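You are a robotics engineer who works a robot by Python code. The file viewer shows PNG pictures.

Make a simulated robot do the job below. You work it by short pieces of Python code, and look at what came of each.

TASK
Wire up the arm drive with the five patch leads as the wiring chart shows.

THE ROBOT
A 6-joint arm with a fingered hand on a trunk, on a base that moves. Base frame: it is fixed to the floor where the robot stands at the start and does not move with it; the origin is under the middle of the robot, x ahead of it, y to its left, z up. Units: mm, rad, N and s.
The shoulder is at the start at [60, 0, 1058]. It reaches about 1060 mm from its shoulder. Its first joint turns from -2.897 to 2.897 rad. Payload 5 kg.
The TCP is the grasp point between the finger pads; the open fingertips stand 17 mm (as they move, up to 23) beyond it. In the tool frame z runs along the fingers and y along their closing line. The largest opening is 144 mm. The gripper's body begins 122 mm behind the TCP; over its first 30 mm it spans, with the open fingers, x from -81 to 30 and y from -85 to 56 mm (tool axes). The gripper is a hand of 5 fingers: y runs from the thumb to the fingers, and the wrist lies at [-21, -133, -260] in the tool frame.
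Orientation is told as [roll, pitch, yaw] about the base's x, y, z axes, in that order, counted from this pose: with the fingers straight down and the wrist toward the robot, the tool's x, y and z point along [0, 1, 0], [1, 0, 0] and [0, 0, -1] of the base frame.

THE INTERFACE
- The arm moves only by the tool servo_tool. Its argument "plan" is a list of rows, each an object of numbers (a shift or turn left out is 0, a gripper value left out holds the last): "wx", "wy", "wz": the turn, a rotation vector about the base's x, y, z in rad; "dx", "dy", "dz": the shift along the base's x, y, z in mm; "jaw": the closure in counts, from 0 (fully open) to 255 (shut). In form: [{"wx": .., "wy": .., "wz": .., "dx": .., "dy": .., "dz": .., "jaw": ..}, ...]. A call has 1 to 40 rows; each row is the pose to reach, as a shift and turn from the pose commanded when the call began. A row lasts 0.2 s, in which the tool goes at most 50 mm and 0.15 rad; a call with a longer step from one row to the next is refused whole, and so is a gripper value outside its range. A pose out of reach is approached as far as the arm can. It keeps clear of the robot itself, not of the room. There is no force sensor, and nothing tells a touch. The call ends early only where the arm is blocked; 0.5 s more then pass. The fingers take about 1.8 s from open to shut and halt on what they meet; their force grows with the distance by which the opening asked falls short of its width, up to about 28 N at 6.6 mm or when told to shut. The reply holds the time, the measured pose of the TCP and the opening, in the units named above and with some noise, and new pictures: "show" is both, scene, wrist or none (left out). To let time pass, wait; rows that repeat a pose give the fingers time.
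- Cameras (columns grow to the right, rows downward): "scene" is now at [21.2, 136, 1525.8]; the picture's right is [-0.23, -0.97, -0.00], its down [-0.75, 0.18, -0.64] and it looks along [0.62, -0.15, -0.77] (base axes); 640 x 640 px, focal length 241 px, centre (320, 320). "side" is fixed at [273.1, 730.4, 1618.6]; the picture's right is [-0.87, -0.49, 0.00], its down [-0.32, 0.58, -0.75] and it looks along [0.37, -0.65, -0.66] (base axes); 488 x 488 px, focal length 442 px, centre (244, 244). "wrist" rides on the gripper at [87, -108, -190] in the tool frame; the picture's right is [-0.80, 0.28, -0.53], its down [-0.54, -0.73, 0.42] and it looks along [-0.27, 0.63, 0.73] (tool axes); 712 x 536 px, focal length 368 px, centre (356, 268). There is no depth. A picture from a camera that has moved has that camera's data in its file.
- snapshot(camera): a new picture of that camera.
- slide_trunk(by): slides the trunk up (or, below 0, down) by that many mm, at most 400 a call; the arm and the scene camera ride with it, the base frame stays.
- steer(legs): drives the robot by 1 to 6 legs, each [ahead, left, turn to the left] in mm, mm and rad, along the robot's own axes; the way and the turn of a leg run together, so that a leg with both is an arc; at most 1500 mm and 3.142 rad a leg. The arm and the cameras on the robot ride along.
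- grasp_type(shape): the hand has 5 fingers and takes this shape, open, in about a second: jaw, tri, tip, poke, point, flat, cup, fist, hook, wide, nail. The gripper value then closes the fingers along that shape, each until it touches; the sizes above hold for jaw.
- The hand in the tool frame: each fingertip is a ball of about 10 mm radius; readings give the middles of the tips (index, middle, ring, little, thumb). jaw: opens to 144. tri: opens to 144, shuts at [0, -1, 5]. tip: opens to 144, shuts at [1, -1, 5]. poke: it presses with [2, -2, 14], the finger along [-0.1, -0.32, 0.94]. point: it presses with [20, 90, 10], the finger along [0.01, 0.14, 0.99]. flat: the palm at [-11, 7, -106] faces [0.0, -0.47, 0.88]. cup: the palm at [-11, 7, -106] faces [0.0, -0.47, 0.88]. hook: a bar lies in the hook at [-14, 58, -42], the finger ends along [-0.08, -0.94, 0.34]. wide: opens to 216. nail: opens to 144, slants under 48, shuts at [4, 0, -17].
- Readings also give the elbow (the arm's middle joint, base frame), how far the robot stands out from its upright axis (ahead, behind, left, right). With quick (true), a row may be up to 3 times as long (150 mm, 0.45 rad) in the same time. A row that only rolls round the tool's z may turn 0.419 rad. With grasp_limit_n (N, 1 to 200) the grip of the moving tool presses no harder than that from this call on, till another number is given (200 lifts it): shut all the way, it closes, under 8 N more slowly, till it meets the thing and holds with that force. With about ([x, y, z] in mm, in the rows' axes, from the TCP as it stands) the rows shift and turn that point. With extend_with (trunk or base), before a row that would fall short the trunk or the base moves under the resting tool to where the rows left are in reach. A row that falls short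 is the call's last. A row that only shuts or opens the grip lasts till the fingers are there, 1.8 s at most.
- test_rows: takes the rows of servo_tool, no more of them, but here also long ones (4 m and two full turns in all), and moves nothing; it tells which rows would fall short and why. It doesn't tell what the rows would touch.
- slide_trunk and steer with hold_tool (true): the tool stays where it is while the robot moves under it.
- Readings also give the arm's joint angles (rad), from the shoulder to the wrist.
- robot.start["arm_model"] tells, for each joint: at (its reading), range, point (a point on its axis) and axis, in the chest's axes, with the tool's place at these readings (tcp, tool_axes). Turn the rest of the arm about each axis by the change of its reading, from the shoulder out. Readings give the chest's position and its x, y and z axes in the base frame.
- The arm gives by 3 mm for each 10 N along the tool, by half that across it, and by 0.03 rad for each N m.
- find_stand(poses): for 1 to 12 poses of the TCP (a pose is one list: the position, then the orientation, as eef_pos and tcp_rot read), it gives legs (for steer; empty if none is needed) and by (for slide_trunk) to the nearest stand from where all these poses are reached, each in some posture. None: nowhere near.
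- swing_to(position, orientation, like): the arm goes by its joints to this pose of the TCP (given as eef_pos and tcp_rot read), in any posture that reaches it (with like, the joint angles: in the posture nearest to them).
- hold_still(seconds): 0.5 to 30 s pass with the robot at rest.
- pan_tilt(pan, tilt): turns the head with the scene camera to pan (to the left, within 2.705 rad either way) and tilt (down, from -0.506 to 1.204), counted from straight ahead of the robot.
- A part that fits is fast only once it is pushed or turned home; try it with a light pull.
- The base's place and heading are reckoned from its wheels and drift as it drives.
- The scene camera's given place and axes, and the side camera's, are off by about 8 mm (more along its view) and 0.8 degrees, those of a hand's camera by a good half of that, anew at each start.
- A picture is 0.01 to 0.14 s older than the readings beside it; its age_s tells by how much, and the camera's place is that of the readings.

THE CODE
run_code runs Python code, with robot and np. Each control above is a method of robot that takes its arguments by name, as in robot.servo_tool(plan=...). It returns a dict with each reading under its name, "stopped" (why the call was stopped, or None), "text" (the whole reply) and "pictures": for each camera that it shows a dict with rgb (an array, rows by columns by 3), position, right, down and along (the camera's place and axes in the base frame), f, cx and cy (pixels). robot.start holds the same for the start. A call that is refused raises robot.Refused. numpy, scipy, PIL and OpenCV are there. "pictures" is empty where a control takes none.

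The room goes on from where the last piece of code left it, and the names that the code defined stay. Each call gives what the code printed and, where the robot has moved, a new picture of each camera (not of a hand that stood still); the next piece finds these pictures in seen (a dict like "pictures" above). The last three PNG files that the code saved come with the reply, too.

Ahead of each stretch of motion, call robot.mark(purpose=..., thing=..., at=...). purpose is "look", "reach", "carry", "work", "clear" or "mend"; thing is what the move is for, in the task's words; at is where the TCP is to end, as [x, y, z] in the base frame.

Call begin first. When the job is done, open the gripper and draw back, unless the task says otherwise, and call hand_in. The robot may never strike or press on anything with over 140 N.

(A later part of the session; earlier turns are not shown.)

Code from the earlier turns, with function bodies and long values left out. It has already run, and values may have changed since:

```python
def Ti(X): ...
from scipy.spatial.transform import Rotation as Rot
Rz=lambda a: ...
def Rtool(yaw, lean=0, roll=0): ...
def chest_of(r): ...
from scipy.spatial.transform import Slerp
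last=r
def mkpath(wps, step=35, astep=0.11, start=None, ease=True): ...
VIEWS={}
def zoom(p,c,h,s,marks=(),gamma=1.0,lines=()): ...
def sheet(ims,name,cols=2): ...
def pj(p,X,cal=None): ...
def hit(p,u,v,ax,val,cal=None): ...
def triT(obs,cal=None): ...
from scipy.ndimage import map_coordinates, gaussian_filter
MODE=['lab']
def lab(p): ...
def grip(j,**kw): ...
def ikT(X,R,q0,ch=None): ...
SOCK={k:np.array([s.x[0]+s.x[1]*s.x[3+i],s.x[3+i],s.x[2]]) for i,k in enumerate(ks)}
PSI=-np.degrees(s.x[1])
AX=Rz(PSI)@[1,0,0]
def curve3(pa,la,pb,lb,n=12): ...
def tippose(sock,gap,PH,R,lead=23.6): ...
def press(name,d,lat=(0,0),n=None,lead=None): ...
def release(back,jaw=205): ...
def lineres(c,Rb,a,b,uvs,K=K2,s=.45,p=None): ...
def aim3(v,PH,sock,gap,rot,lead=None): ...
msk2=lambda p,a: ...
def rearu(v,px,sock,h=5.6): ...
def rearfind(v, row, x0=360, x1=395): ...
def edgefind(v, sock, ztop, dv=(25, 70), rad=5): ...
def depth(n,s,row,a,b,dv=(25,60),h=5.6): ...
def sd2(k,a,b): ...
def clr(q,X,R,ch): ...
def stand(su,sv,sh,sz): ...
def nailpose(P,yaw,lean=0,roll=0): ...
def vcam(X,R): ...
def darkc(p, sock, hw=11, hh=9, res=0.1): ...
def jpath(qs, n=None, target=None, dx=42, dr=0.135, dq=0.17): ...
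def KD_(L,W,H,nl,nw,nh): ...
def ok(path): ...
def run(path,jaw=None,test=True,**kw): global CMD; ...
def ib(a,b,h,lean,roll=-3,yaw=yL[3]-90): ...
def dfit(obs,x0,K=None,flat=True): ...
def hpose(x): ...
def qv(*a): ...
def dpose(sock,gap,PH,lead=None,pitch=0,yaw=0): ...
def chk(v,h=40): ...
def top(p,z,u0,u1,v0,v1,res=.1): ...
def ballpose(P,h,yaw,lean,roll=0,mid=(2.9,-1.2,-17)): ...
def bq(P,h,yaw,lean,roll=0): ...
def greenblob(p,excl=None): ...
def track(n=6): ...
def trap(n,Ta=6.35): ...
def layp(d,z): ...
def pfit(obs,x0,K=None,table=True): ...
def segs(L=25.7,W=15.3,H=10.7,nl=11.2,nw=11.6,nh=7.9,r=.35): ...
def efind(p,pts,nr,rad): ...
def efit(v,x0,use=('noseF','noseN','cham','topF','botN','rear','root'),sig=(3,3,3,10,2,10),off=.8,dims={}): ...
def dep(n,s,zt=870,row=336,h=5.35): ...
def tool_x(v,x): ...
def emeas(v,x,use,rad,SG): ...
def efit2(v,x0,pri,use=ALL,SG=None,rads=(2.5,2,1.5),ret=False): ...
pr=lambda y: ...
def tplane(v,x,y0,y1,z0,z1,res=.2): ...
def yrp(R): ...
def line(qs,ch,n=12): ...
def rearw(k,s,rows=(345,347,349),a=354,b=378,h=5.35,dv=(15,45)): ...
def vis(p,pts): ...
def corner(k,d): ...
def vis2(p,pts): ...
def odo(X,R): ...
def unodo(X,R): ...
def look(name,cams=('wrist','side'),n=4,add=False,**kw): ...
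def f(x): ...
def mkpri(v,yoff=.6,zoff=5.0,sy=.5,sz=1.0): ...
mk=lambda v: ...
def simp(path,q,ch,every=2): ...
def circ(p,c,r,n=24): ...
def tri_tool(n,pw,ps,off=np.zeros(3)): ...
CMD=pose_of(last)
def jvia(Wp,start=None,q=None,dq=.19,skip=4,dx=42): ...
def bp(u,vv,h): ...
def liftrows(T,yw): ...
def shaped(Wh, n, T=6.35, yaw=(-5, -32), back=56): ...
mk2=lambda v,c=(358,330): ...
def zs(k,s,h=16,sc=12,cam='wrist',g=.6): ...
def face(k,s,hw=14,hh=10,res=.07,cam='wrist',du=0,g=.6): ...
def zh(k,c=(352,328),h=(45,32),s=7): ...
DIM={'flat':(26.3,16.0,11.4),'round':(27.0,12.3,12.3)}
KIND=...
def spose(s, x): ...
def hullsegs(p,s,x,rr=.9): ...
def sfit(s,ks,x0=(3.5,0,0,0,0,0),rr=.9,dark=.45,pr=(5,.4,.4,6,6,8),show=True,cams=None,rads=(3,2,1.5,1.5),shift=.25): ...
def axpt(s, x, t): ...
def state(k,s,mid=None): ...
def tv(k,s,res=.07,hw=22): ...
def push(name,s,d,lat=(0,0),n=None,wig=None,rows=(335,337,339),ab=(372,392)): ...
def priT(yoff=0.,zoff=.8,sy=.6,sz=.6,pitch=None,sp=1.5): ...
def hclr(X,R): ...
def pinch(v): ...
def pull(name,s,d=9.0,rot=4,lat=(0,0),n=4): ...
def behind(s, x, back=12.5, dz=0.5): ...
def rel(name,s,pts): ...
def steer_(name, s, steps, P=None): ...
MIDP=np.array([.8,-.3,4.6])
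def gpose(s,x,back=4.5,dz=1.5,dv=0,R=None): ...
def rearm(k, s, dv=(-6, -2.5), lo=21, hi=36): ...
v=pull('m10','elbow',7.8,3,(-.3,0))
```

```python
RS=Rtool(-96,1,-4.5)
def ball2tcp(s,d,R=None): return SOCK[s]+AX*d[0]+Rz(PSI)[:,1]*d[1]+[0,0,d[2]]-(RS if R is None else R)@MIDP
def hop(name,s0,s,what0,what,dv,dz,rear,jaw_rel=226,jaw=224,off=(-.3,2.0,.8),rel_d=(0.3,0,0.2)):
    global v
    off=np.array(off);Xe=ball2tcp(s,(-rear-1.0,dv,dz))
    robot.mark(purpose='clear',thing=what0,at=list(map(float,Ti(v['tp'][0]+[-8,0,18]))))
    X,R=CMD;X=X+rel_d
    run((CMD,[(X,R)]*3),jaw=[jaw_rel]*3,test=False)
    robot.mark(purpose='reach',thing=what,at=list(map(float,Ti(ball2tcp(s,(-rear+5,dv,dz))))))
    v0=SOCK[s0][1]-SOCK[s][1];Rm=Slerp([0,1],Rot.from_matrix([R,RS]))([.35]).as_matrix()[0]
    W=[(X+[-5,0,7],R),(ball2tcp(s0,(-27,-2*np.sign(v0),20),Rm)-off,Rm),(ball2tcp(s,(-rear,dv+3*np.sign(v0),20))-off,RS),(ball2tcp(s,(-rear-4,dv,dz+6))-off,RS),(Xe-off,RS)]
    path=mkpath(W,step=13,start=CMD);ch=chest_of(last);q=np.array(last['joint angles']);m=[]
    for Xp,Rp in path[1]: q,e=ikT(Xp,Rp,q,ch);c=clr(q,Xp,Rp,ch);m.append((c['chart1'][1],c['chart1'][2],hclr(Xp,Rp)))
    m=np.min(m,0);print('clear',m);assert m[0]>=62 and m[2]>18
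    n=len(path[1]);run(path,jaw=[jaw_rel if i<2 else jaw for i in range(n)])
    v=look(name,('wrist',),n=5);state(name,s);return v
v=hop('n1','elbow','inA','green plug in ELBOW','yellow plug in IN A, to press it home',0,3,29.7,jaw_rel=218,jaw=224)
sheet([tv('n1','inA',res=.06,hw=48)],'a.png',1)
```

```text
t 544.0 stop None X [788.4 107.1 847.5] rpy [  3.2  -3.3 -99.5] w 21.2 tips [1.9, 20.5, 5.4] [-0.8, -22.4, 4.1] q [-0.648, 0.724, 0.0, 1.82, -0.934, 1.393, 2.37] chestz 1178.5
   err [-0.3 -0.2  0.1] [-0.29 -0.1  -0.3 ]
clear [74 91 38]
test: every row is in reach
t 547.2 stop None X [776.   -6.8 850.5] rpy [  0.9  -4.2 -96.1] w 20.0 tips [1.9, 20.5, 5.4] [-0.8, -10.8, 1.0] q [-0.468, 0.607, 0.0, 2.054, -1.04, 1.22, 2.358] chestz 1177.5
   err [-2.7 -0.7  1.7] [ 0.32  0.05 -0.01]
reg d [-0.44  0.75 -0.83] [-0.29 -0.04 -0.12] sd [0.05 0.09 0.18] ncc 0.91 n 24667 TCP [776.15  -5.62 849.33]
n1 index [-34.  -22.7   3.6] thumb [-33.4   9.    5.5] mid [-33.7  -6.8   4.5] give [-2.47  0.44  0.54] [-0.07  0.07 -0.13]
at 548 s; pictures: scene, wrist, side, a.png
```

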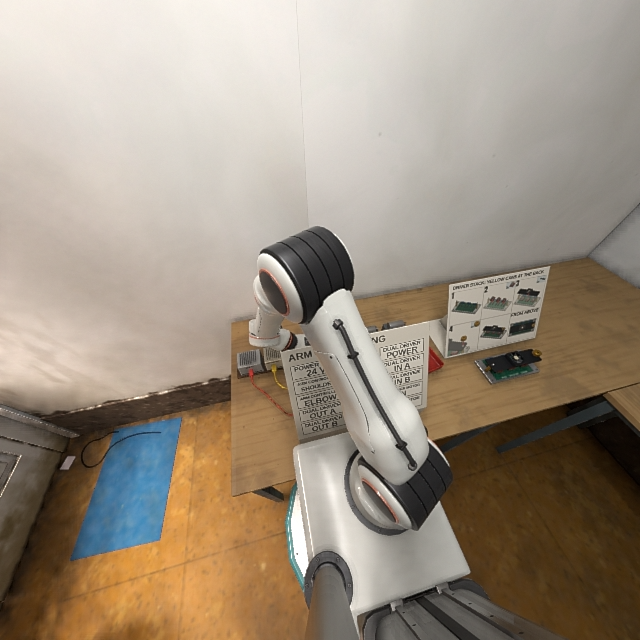

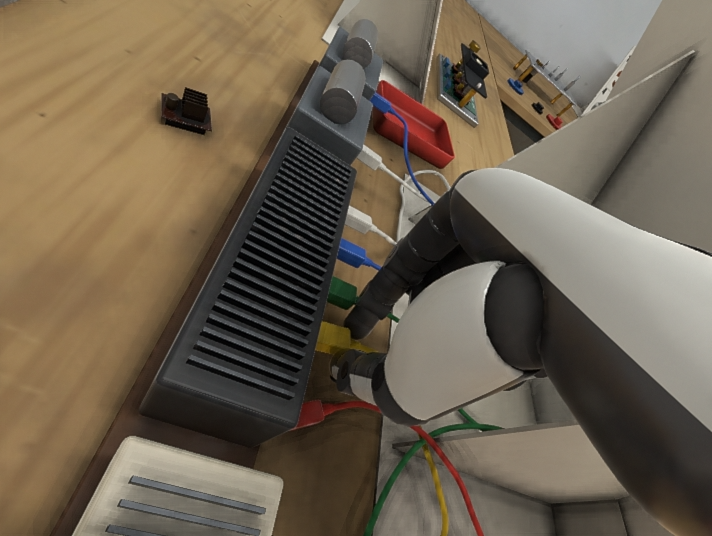

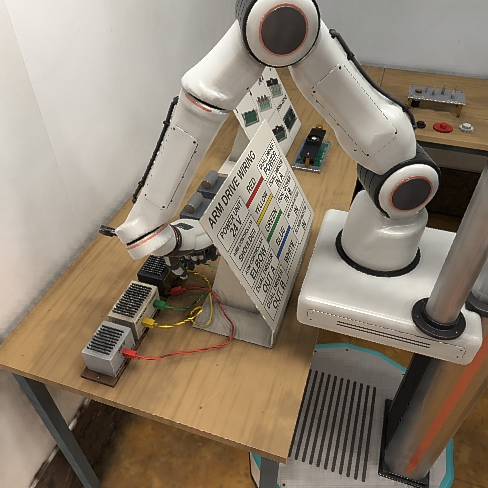

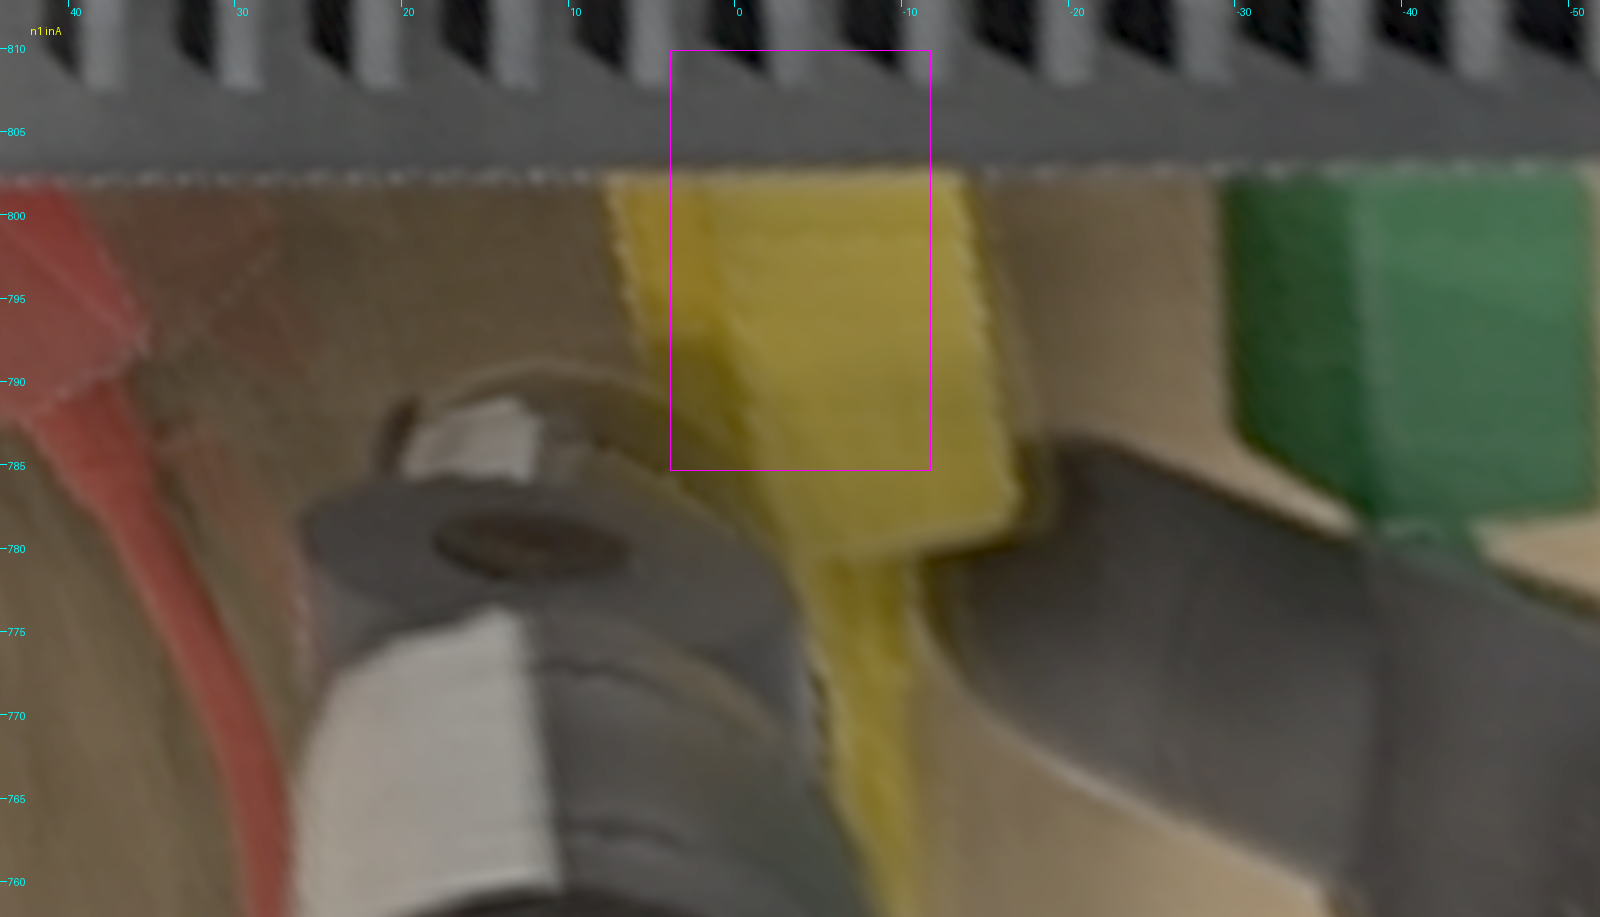

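```python
v=look('n2',('wrist','side','scene'),n=5)
zoom(v['wrist'],(345,380),(110,95),7,gamma=.6).save('a.png')
zoom(v['side'],(180,290),(50,45),14,gamma=.7).save('b.png')
print(last['text'])
```

```text
reg d [-0.6   0.8  -0.64] [-0.31 -0.04 -0.14] sd [0.05 0.09 0.17] ncc 0.91 n 24629 TCP [776.05  -5.53 849.42]
time_s: 547.2
eef_pos: [763.0, 141.4, 850.5]
tcp_rot: [0.016, -0.073, -1.485]
width: 20.0
shape: tip
fingertips: [[1.9, 20.5, 5.4], [-11.9, -5.1, -66.2], [-35.4, -10.0, -78.0], [-50.9, -10.7, -86.6], [-0.8, -10.8, 1.0]]
joint angles: [-0.468, 0.607, 0.0, 2.054, -1.04, 1.22, 2.358]
elbow: [549.2, 153.5, 1445.0]
joints allow a turn about the tool's z of: [1.745, -1.571]
trunk travel left (down, up): [-587.0, 3.0]
robot x, y, heading: [306.5, -2.2, 0.199]
stands out: [596.0, 319.0, 319.0, 319.0]
chest position: [306.3, -2.8, 1177.5]
chest axes: [[0.9805, 0.1964, -0.0009], [-0.1964, 0.9805, -0.001], [0.0006, 0.0011, 1.0]]
head pan, tilt: [-0.23, 0.88]
at 548 s; pictures: a.png, b.png
```

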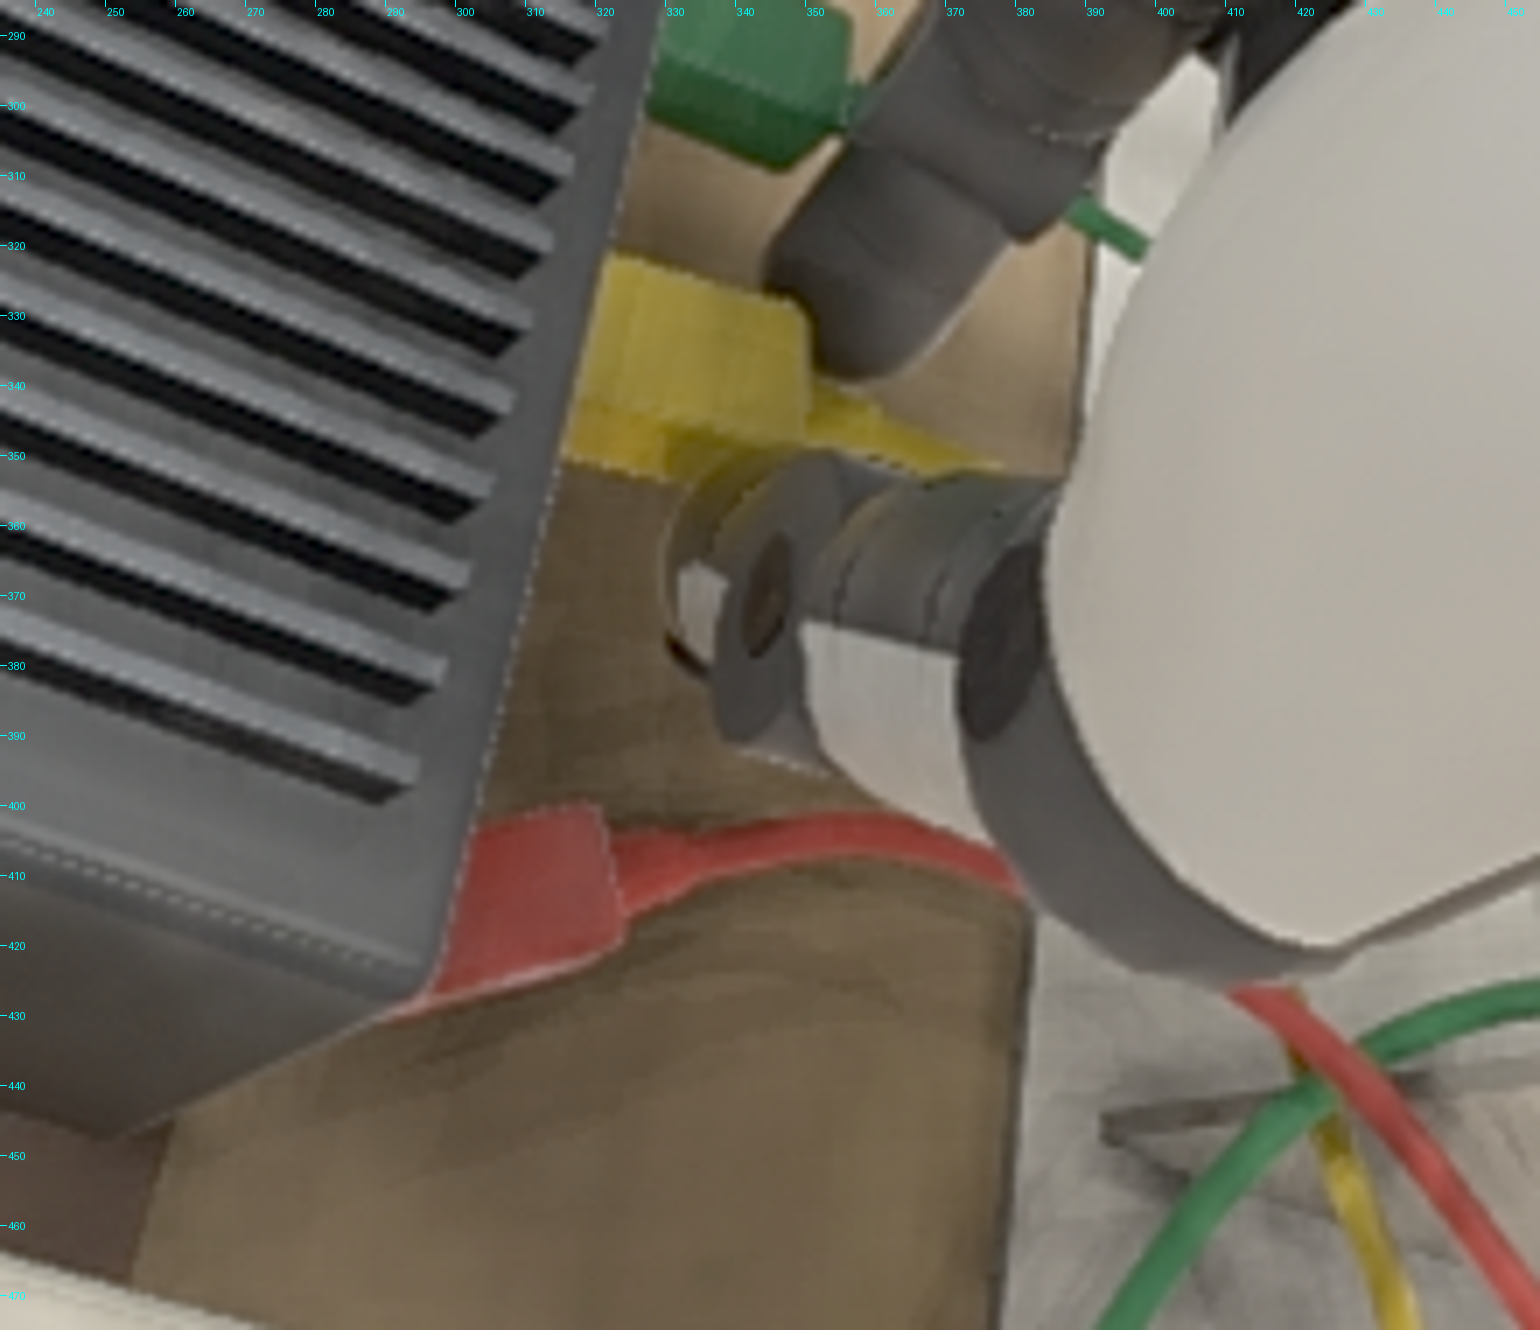

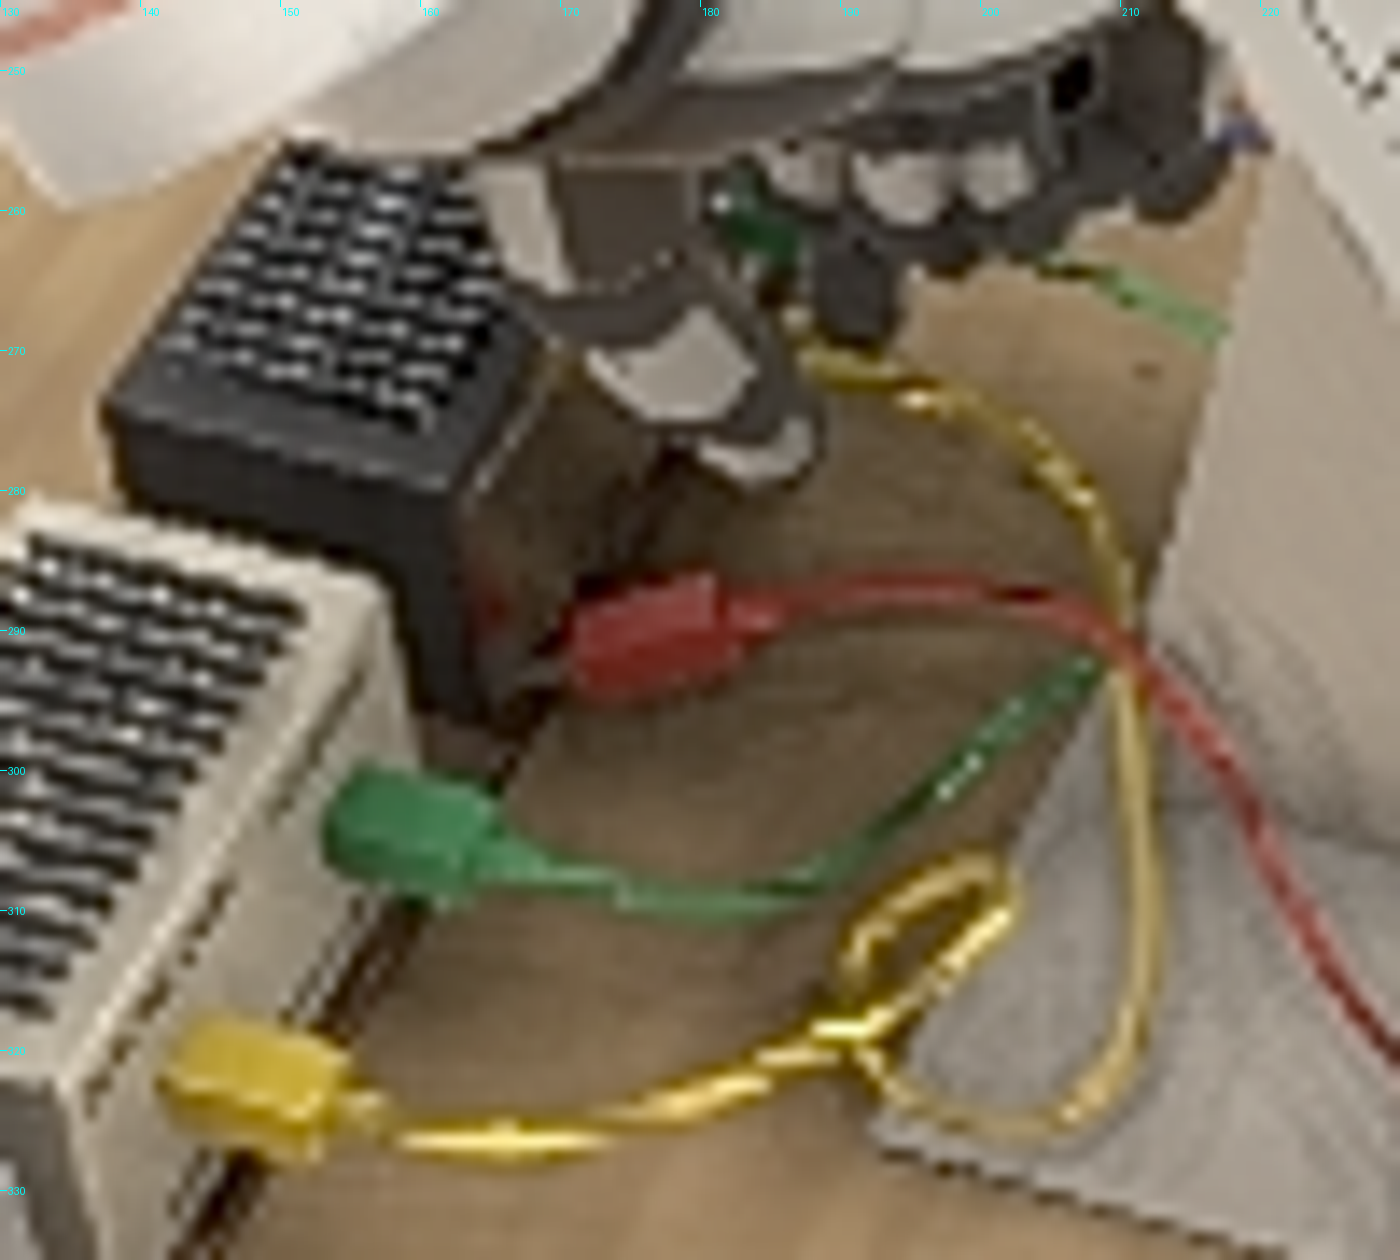

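```python
pw,ps=v['wrist'],v['side']
print('rear top far',triT([(pw,320.5,400.5),(ps,180.5,286.2)]),'sleeve end',triT([(pw,334,407.5),(ps,185.8,288.3)]))
print(curve3(pw,[(335,407),(347,404.5),(358,404),(370,406.5),(380,411)],ps,[(181,289),(186,288.3),(193,287.2),(200,287.5),(206,288.8),(210,291.5),(216,298)],n=6).round(1))
print('pin tip on planes',[hit(ps,166.5,293.5,2,z).round(1) for z in (803,808,813,818)])
sheet([zoom(v['wrist'],(315,415),(35,28),14,gamma=.55),zoom(v['side'],(176,290),(17,14),28,gamma=.55)],'a.png',2)
sheet([tv('n2','inA',res=.07,hw=30),tv('n2','inB',res=.07,hw=30)],'b.png',2)
```

```text
rear top far [783.7   28.65 828.35] sleeve end [771.02  27.47 823.66]
[[769.3  25.8 822.3   0.1]
 [763.2  22.6 822.8   0.1]
 [757.1  20.3 824.    0.1]
 [750.5  18.8 824.8   0. ]
 [744.2  18.7 826.6   0. ]
 [706.7  -1.4 780.3   0. ]]
pin tip on planes [array([818.1,  42.3, 803. ]), array([815.6,  46.2, 808. ]), array([813.1,  50. , 813. ]), array([810.6,  53.8, 818. ])]
at 548 s; pictures: a.png, b.png
```

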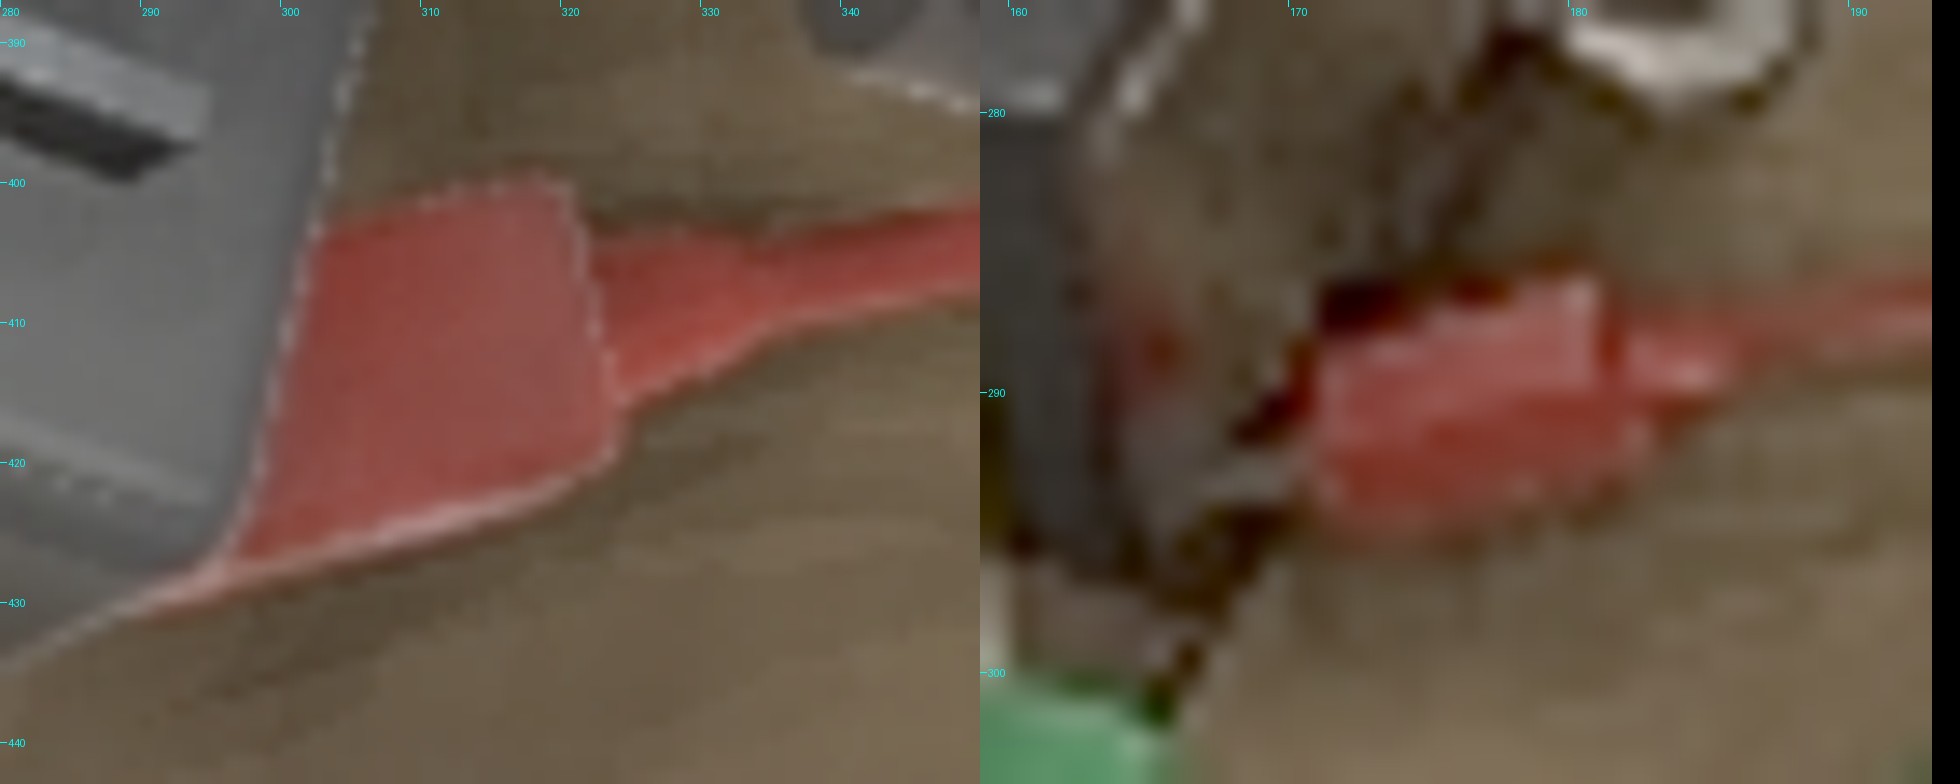

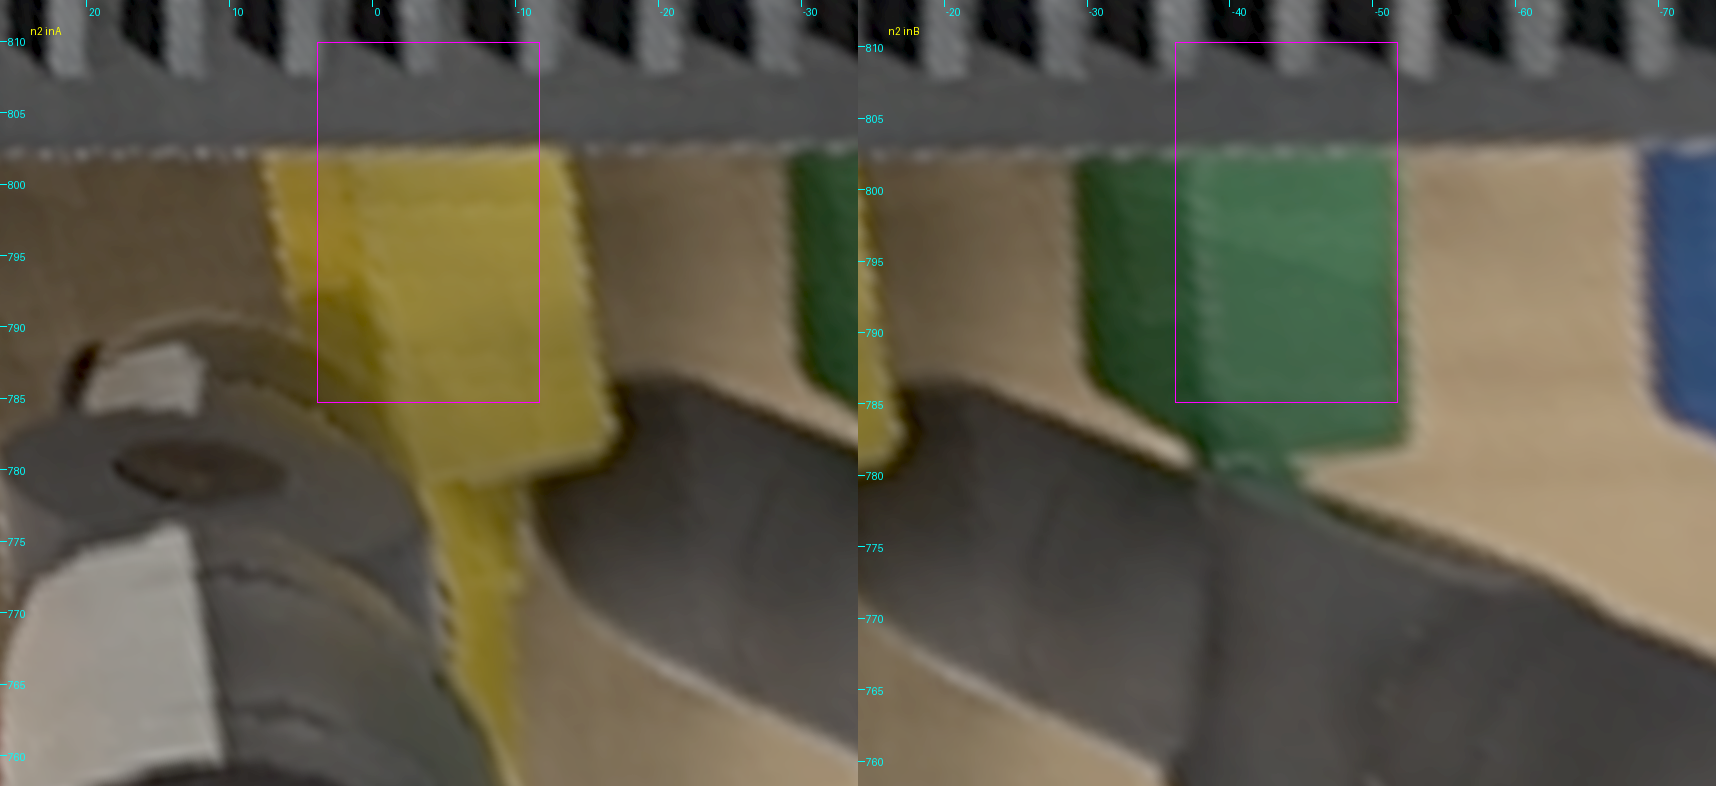

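```python
off=np.array([-.3,1.8,.7])
robot.mark(purpose='mend',thing='yellow plug in IN A, skewed by the thumb',at=list(map(float,Ti(ball2tcp('inA',(-24.7,0,3))))))
W=[(ball2tcp('inA',d_)-off,RS) for d_ in [(-34,-1,3.2),(-36,-2,3.2),(-36,-2.2,3.2),(-33,-2.2,3.2),(-30.5,-2,3.2)]]
run((CMD,W),jaw=[224,217,217,217,217],test=False)
v=look('n3',('wrist',),n=5);state('n3','inA')
sheet([tv('n3','inA',res=.06,hw=48)],'a.png',1)
```

```text
t 549.6 stop None X [778.2  -6.2 850.9] rpy [  0.8  -4.4 -96.1] w 19.8 tips [1.0, 20.5, 6.3] [0.2, -21.6, 4.0] q [-0.466, 0.611, 0.0, 2.049, -1.045, 1.229, 2.358] chestz 1177.7
   err [-0.6  1.7  1.8] [ 0.11  0.19 -0.02]
reg d [-0.46  1.03 -0.94] [-0.16 -0.09  0.04] sd [0.05 0.09 0.19] ncc 0.9 n 25076 TCP [778.03  -5.79 849.45]
n3 index [-33.  -22.8   2.9] thumb [-29.3  19.2   1.7] mid [-31.2  -1.8   2.3] give [-0.81  2.07  0.37] [-0.14  0.05 -0.01]
at 550 s; pictures: scene, wrist, side, a.png
```

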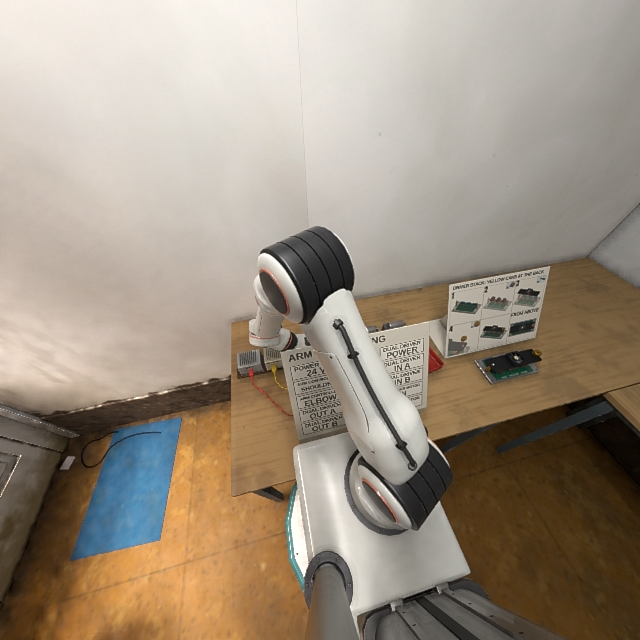

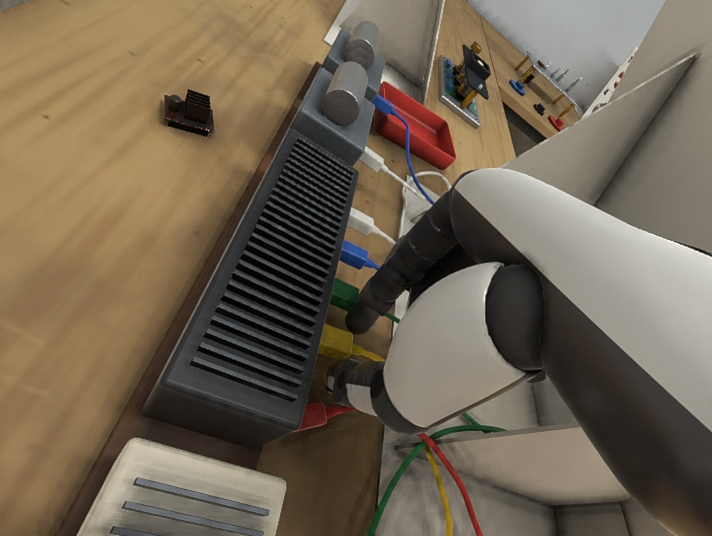

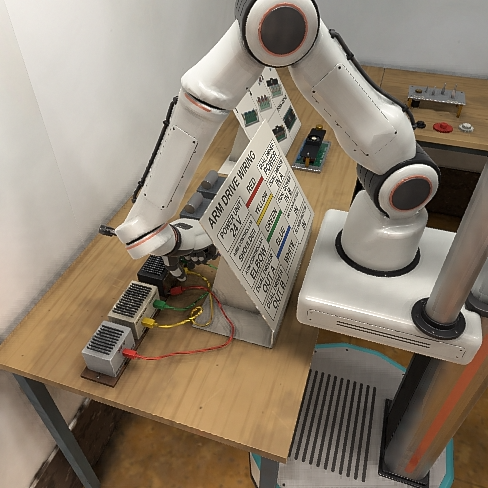

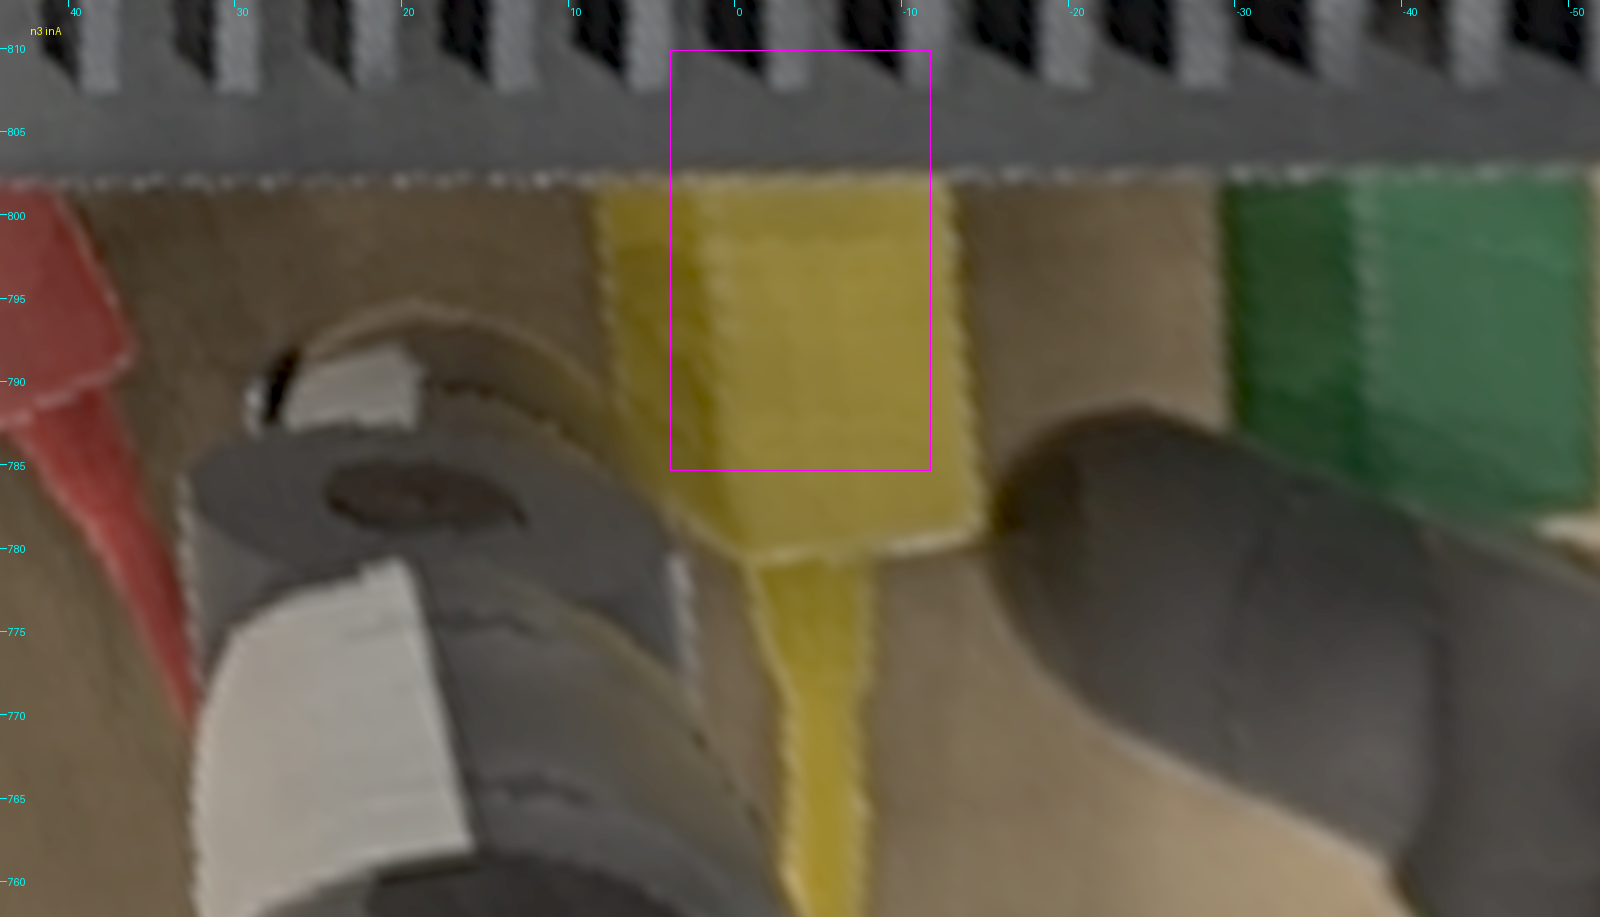

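```python
off=v['tp'][0]-CMD[0]+[.4,0,0]
W=[(ball2tcp('inA',d_)-off,RS) for d_ in [(-31,0.2,2.8),(-28.5,1.4,2.8),(-26,1.6,2.8),(-24.2,1.2,2.8),(-24.2,0.4,2.8),(-24.2,0.0,2.8)]]
run((CMD,W),jaw=[217,217,217,217,230,245],test=False)
grip(255)
v=look('n4',('wrist',),n=5);state('n4','inA');rearm('n4','inA',(-7,-4.5))
sheet([tv('n4','inA',res=.06,hw=48)],'a.png',1)
```

```text
t 552.0 stop None X [785.   -5.6 850.3] rpy [  0.9  -4.4 -96. ] w 14.9 tips [0.9, 14.4, 5.6] [0.4, -15.8, 2.6] q [-0.463, 0.62, 0.0, 2.03, -1.047, 1.236, 2.346] chestz 1177.7
   err [-0.3  0.5  1.3] [0.1  0.08 0.1 ]
t 552.5 stop None X [784.8  -5.7 850.3] rpy [  0.9  -4.4 -96. ] w 14.9 tips [0.9, 14.4, 5.6] [0.4, -15.8, 2.6] q [-0.463, 0.62, 0.0, 2.03, -1.047, 1.236, 2.346] chestz 1177.7
   err [-0.4  0.4  1.3] [0.1  0.08 0.1 ]
reg d [ 0.11  1.39 -0.65] [-0.12 -0.05  0.02] sd [0.05 0.08 0.16] ncc 0.91 n 26374 TCP [784.97  -4.33 849.89]
n4 index [-25.5 -15.2   3.5] thumb [-22.9  15.    4. ] mid [-24.2  -0.1   3.8] give [-0.26  1.74  0.87] [-0.09  0.    0.1 ]
n4 inA rear 29.35 +- 0.03
at 552 s; pictures: scene, wrist, side, a.png
```

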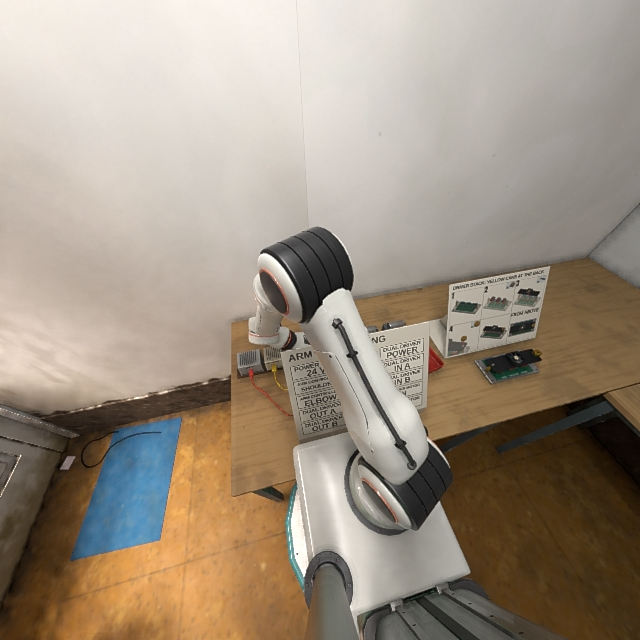

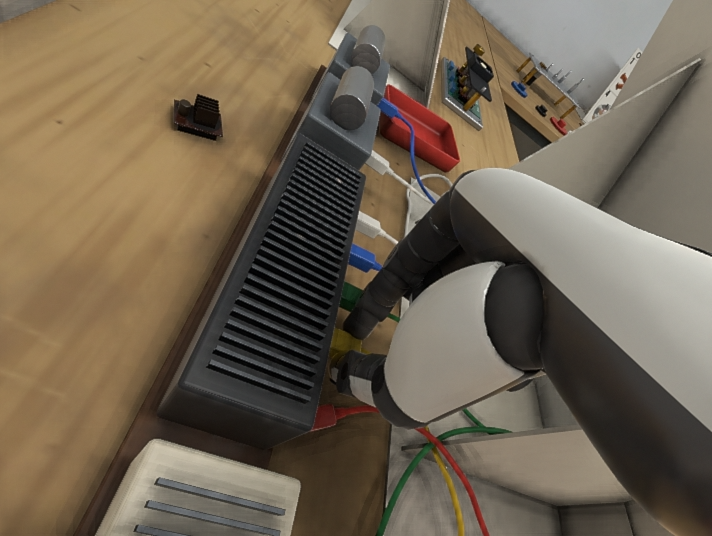

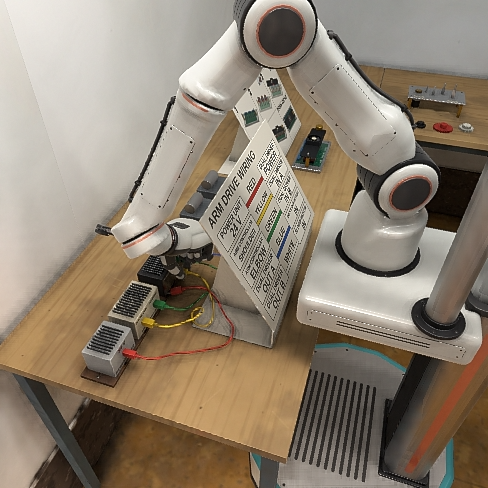

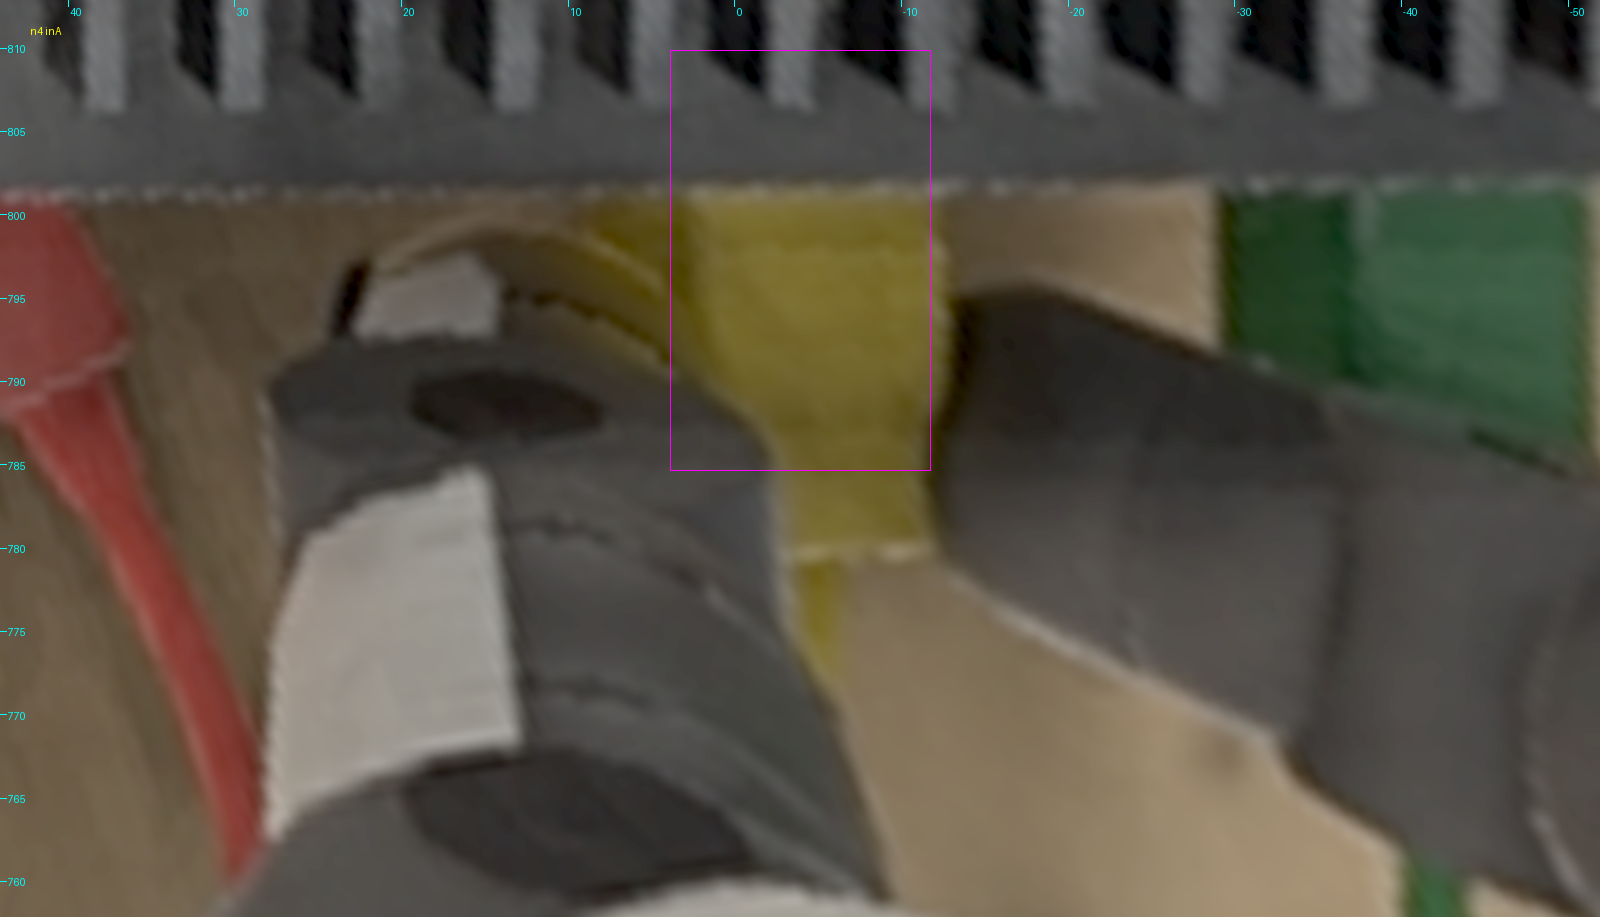

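```python
robot.mark(purpose='work',thing='yellow plug home in IN A',at=list(map(float,Ti(ball2tcp('inA',(-19.5,0,3))))))
def seat(name,s,a,dv,dz,d):
    st=[(a*.4,.5,dv*.4,dz*.1),(a*.75,1.7,dv*.75,dz*.3),(a,d*.4,dv,dz*.6),(a,d*.62,dv,dz),(a,d*.83,dv,dz),(a,d*.95,dv,dz+1.2),(a,d,dv+.7,dz),(a,d,dv,dz-1.2),(a,d,dv-.6,dz),(a,d,dv,dz)]
    return steer_(name,s,st)
v=seat('n5','inA',-5,-.8,-.9,9.5);rearm('n5','inA',(-6.5,-3.5))
sheet([tv('n5','inA',res=.06,hw=48)],'a.png',1)
```

```text
t 554.7 stop None X [790.5  -4.8 848.3] rpy [   0.8   -4.8 -101. ] w 14.3 tips [0.9, 14.4, 5.6] [-2.9, -14.7, 3.4] q [-0.449, 0.656, 0.0, 1.965, -1.009, 1.299, 2.332] chestz 1178.1
   err [-4.3 -0.6  0.2] [-0.21  0.25  0.05]
reg d [-0.83  1.24 -1.06] [-0.15 -0.04 -0.04] sd [0.04 0.07 0.18] ncc 0.92 n 24691 TCP [789.2   -3.5  848.26]
n5 index [-22.6 -14.3   1.9] thumb [-20.7  15.1   1.6] mid [-21.6   0.4   1.8] give [-5.6   0.76  0.14] [-0.35  0.25 -0.03]
n5 inA rear 25.95 +- 0.13
at 555 s; pictures: scene, wrist, side, a.png
```

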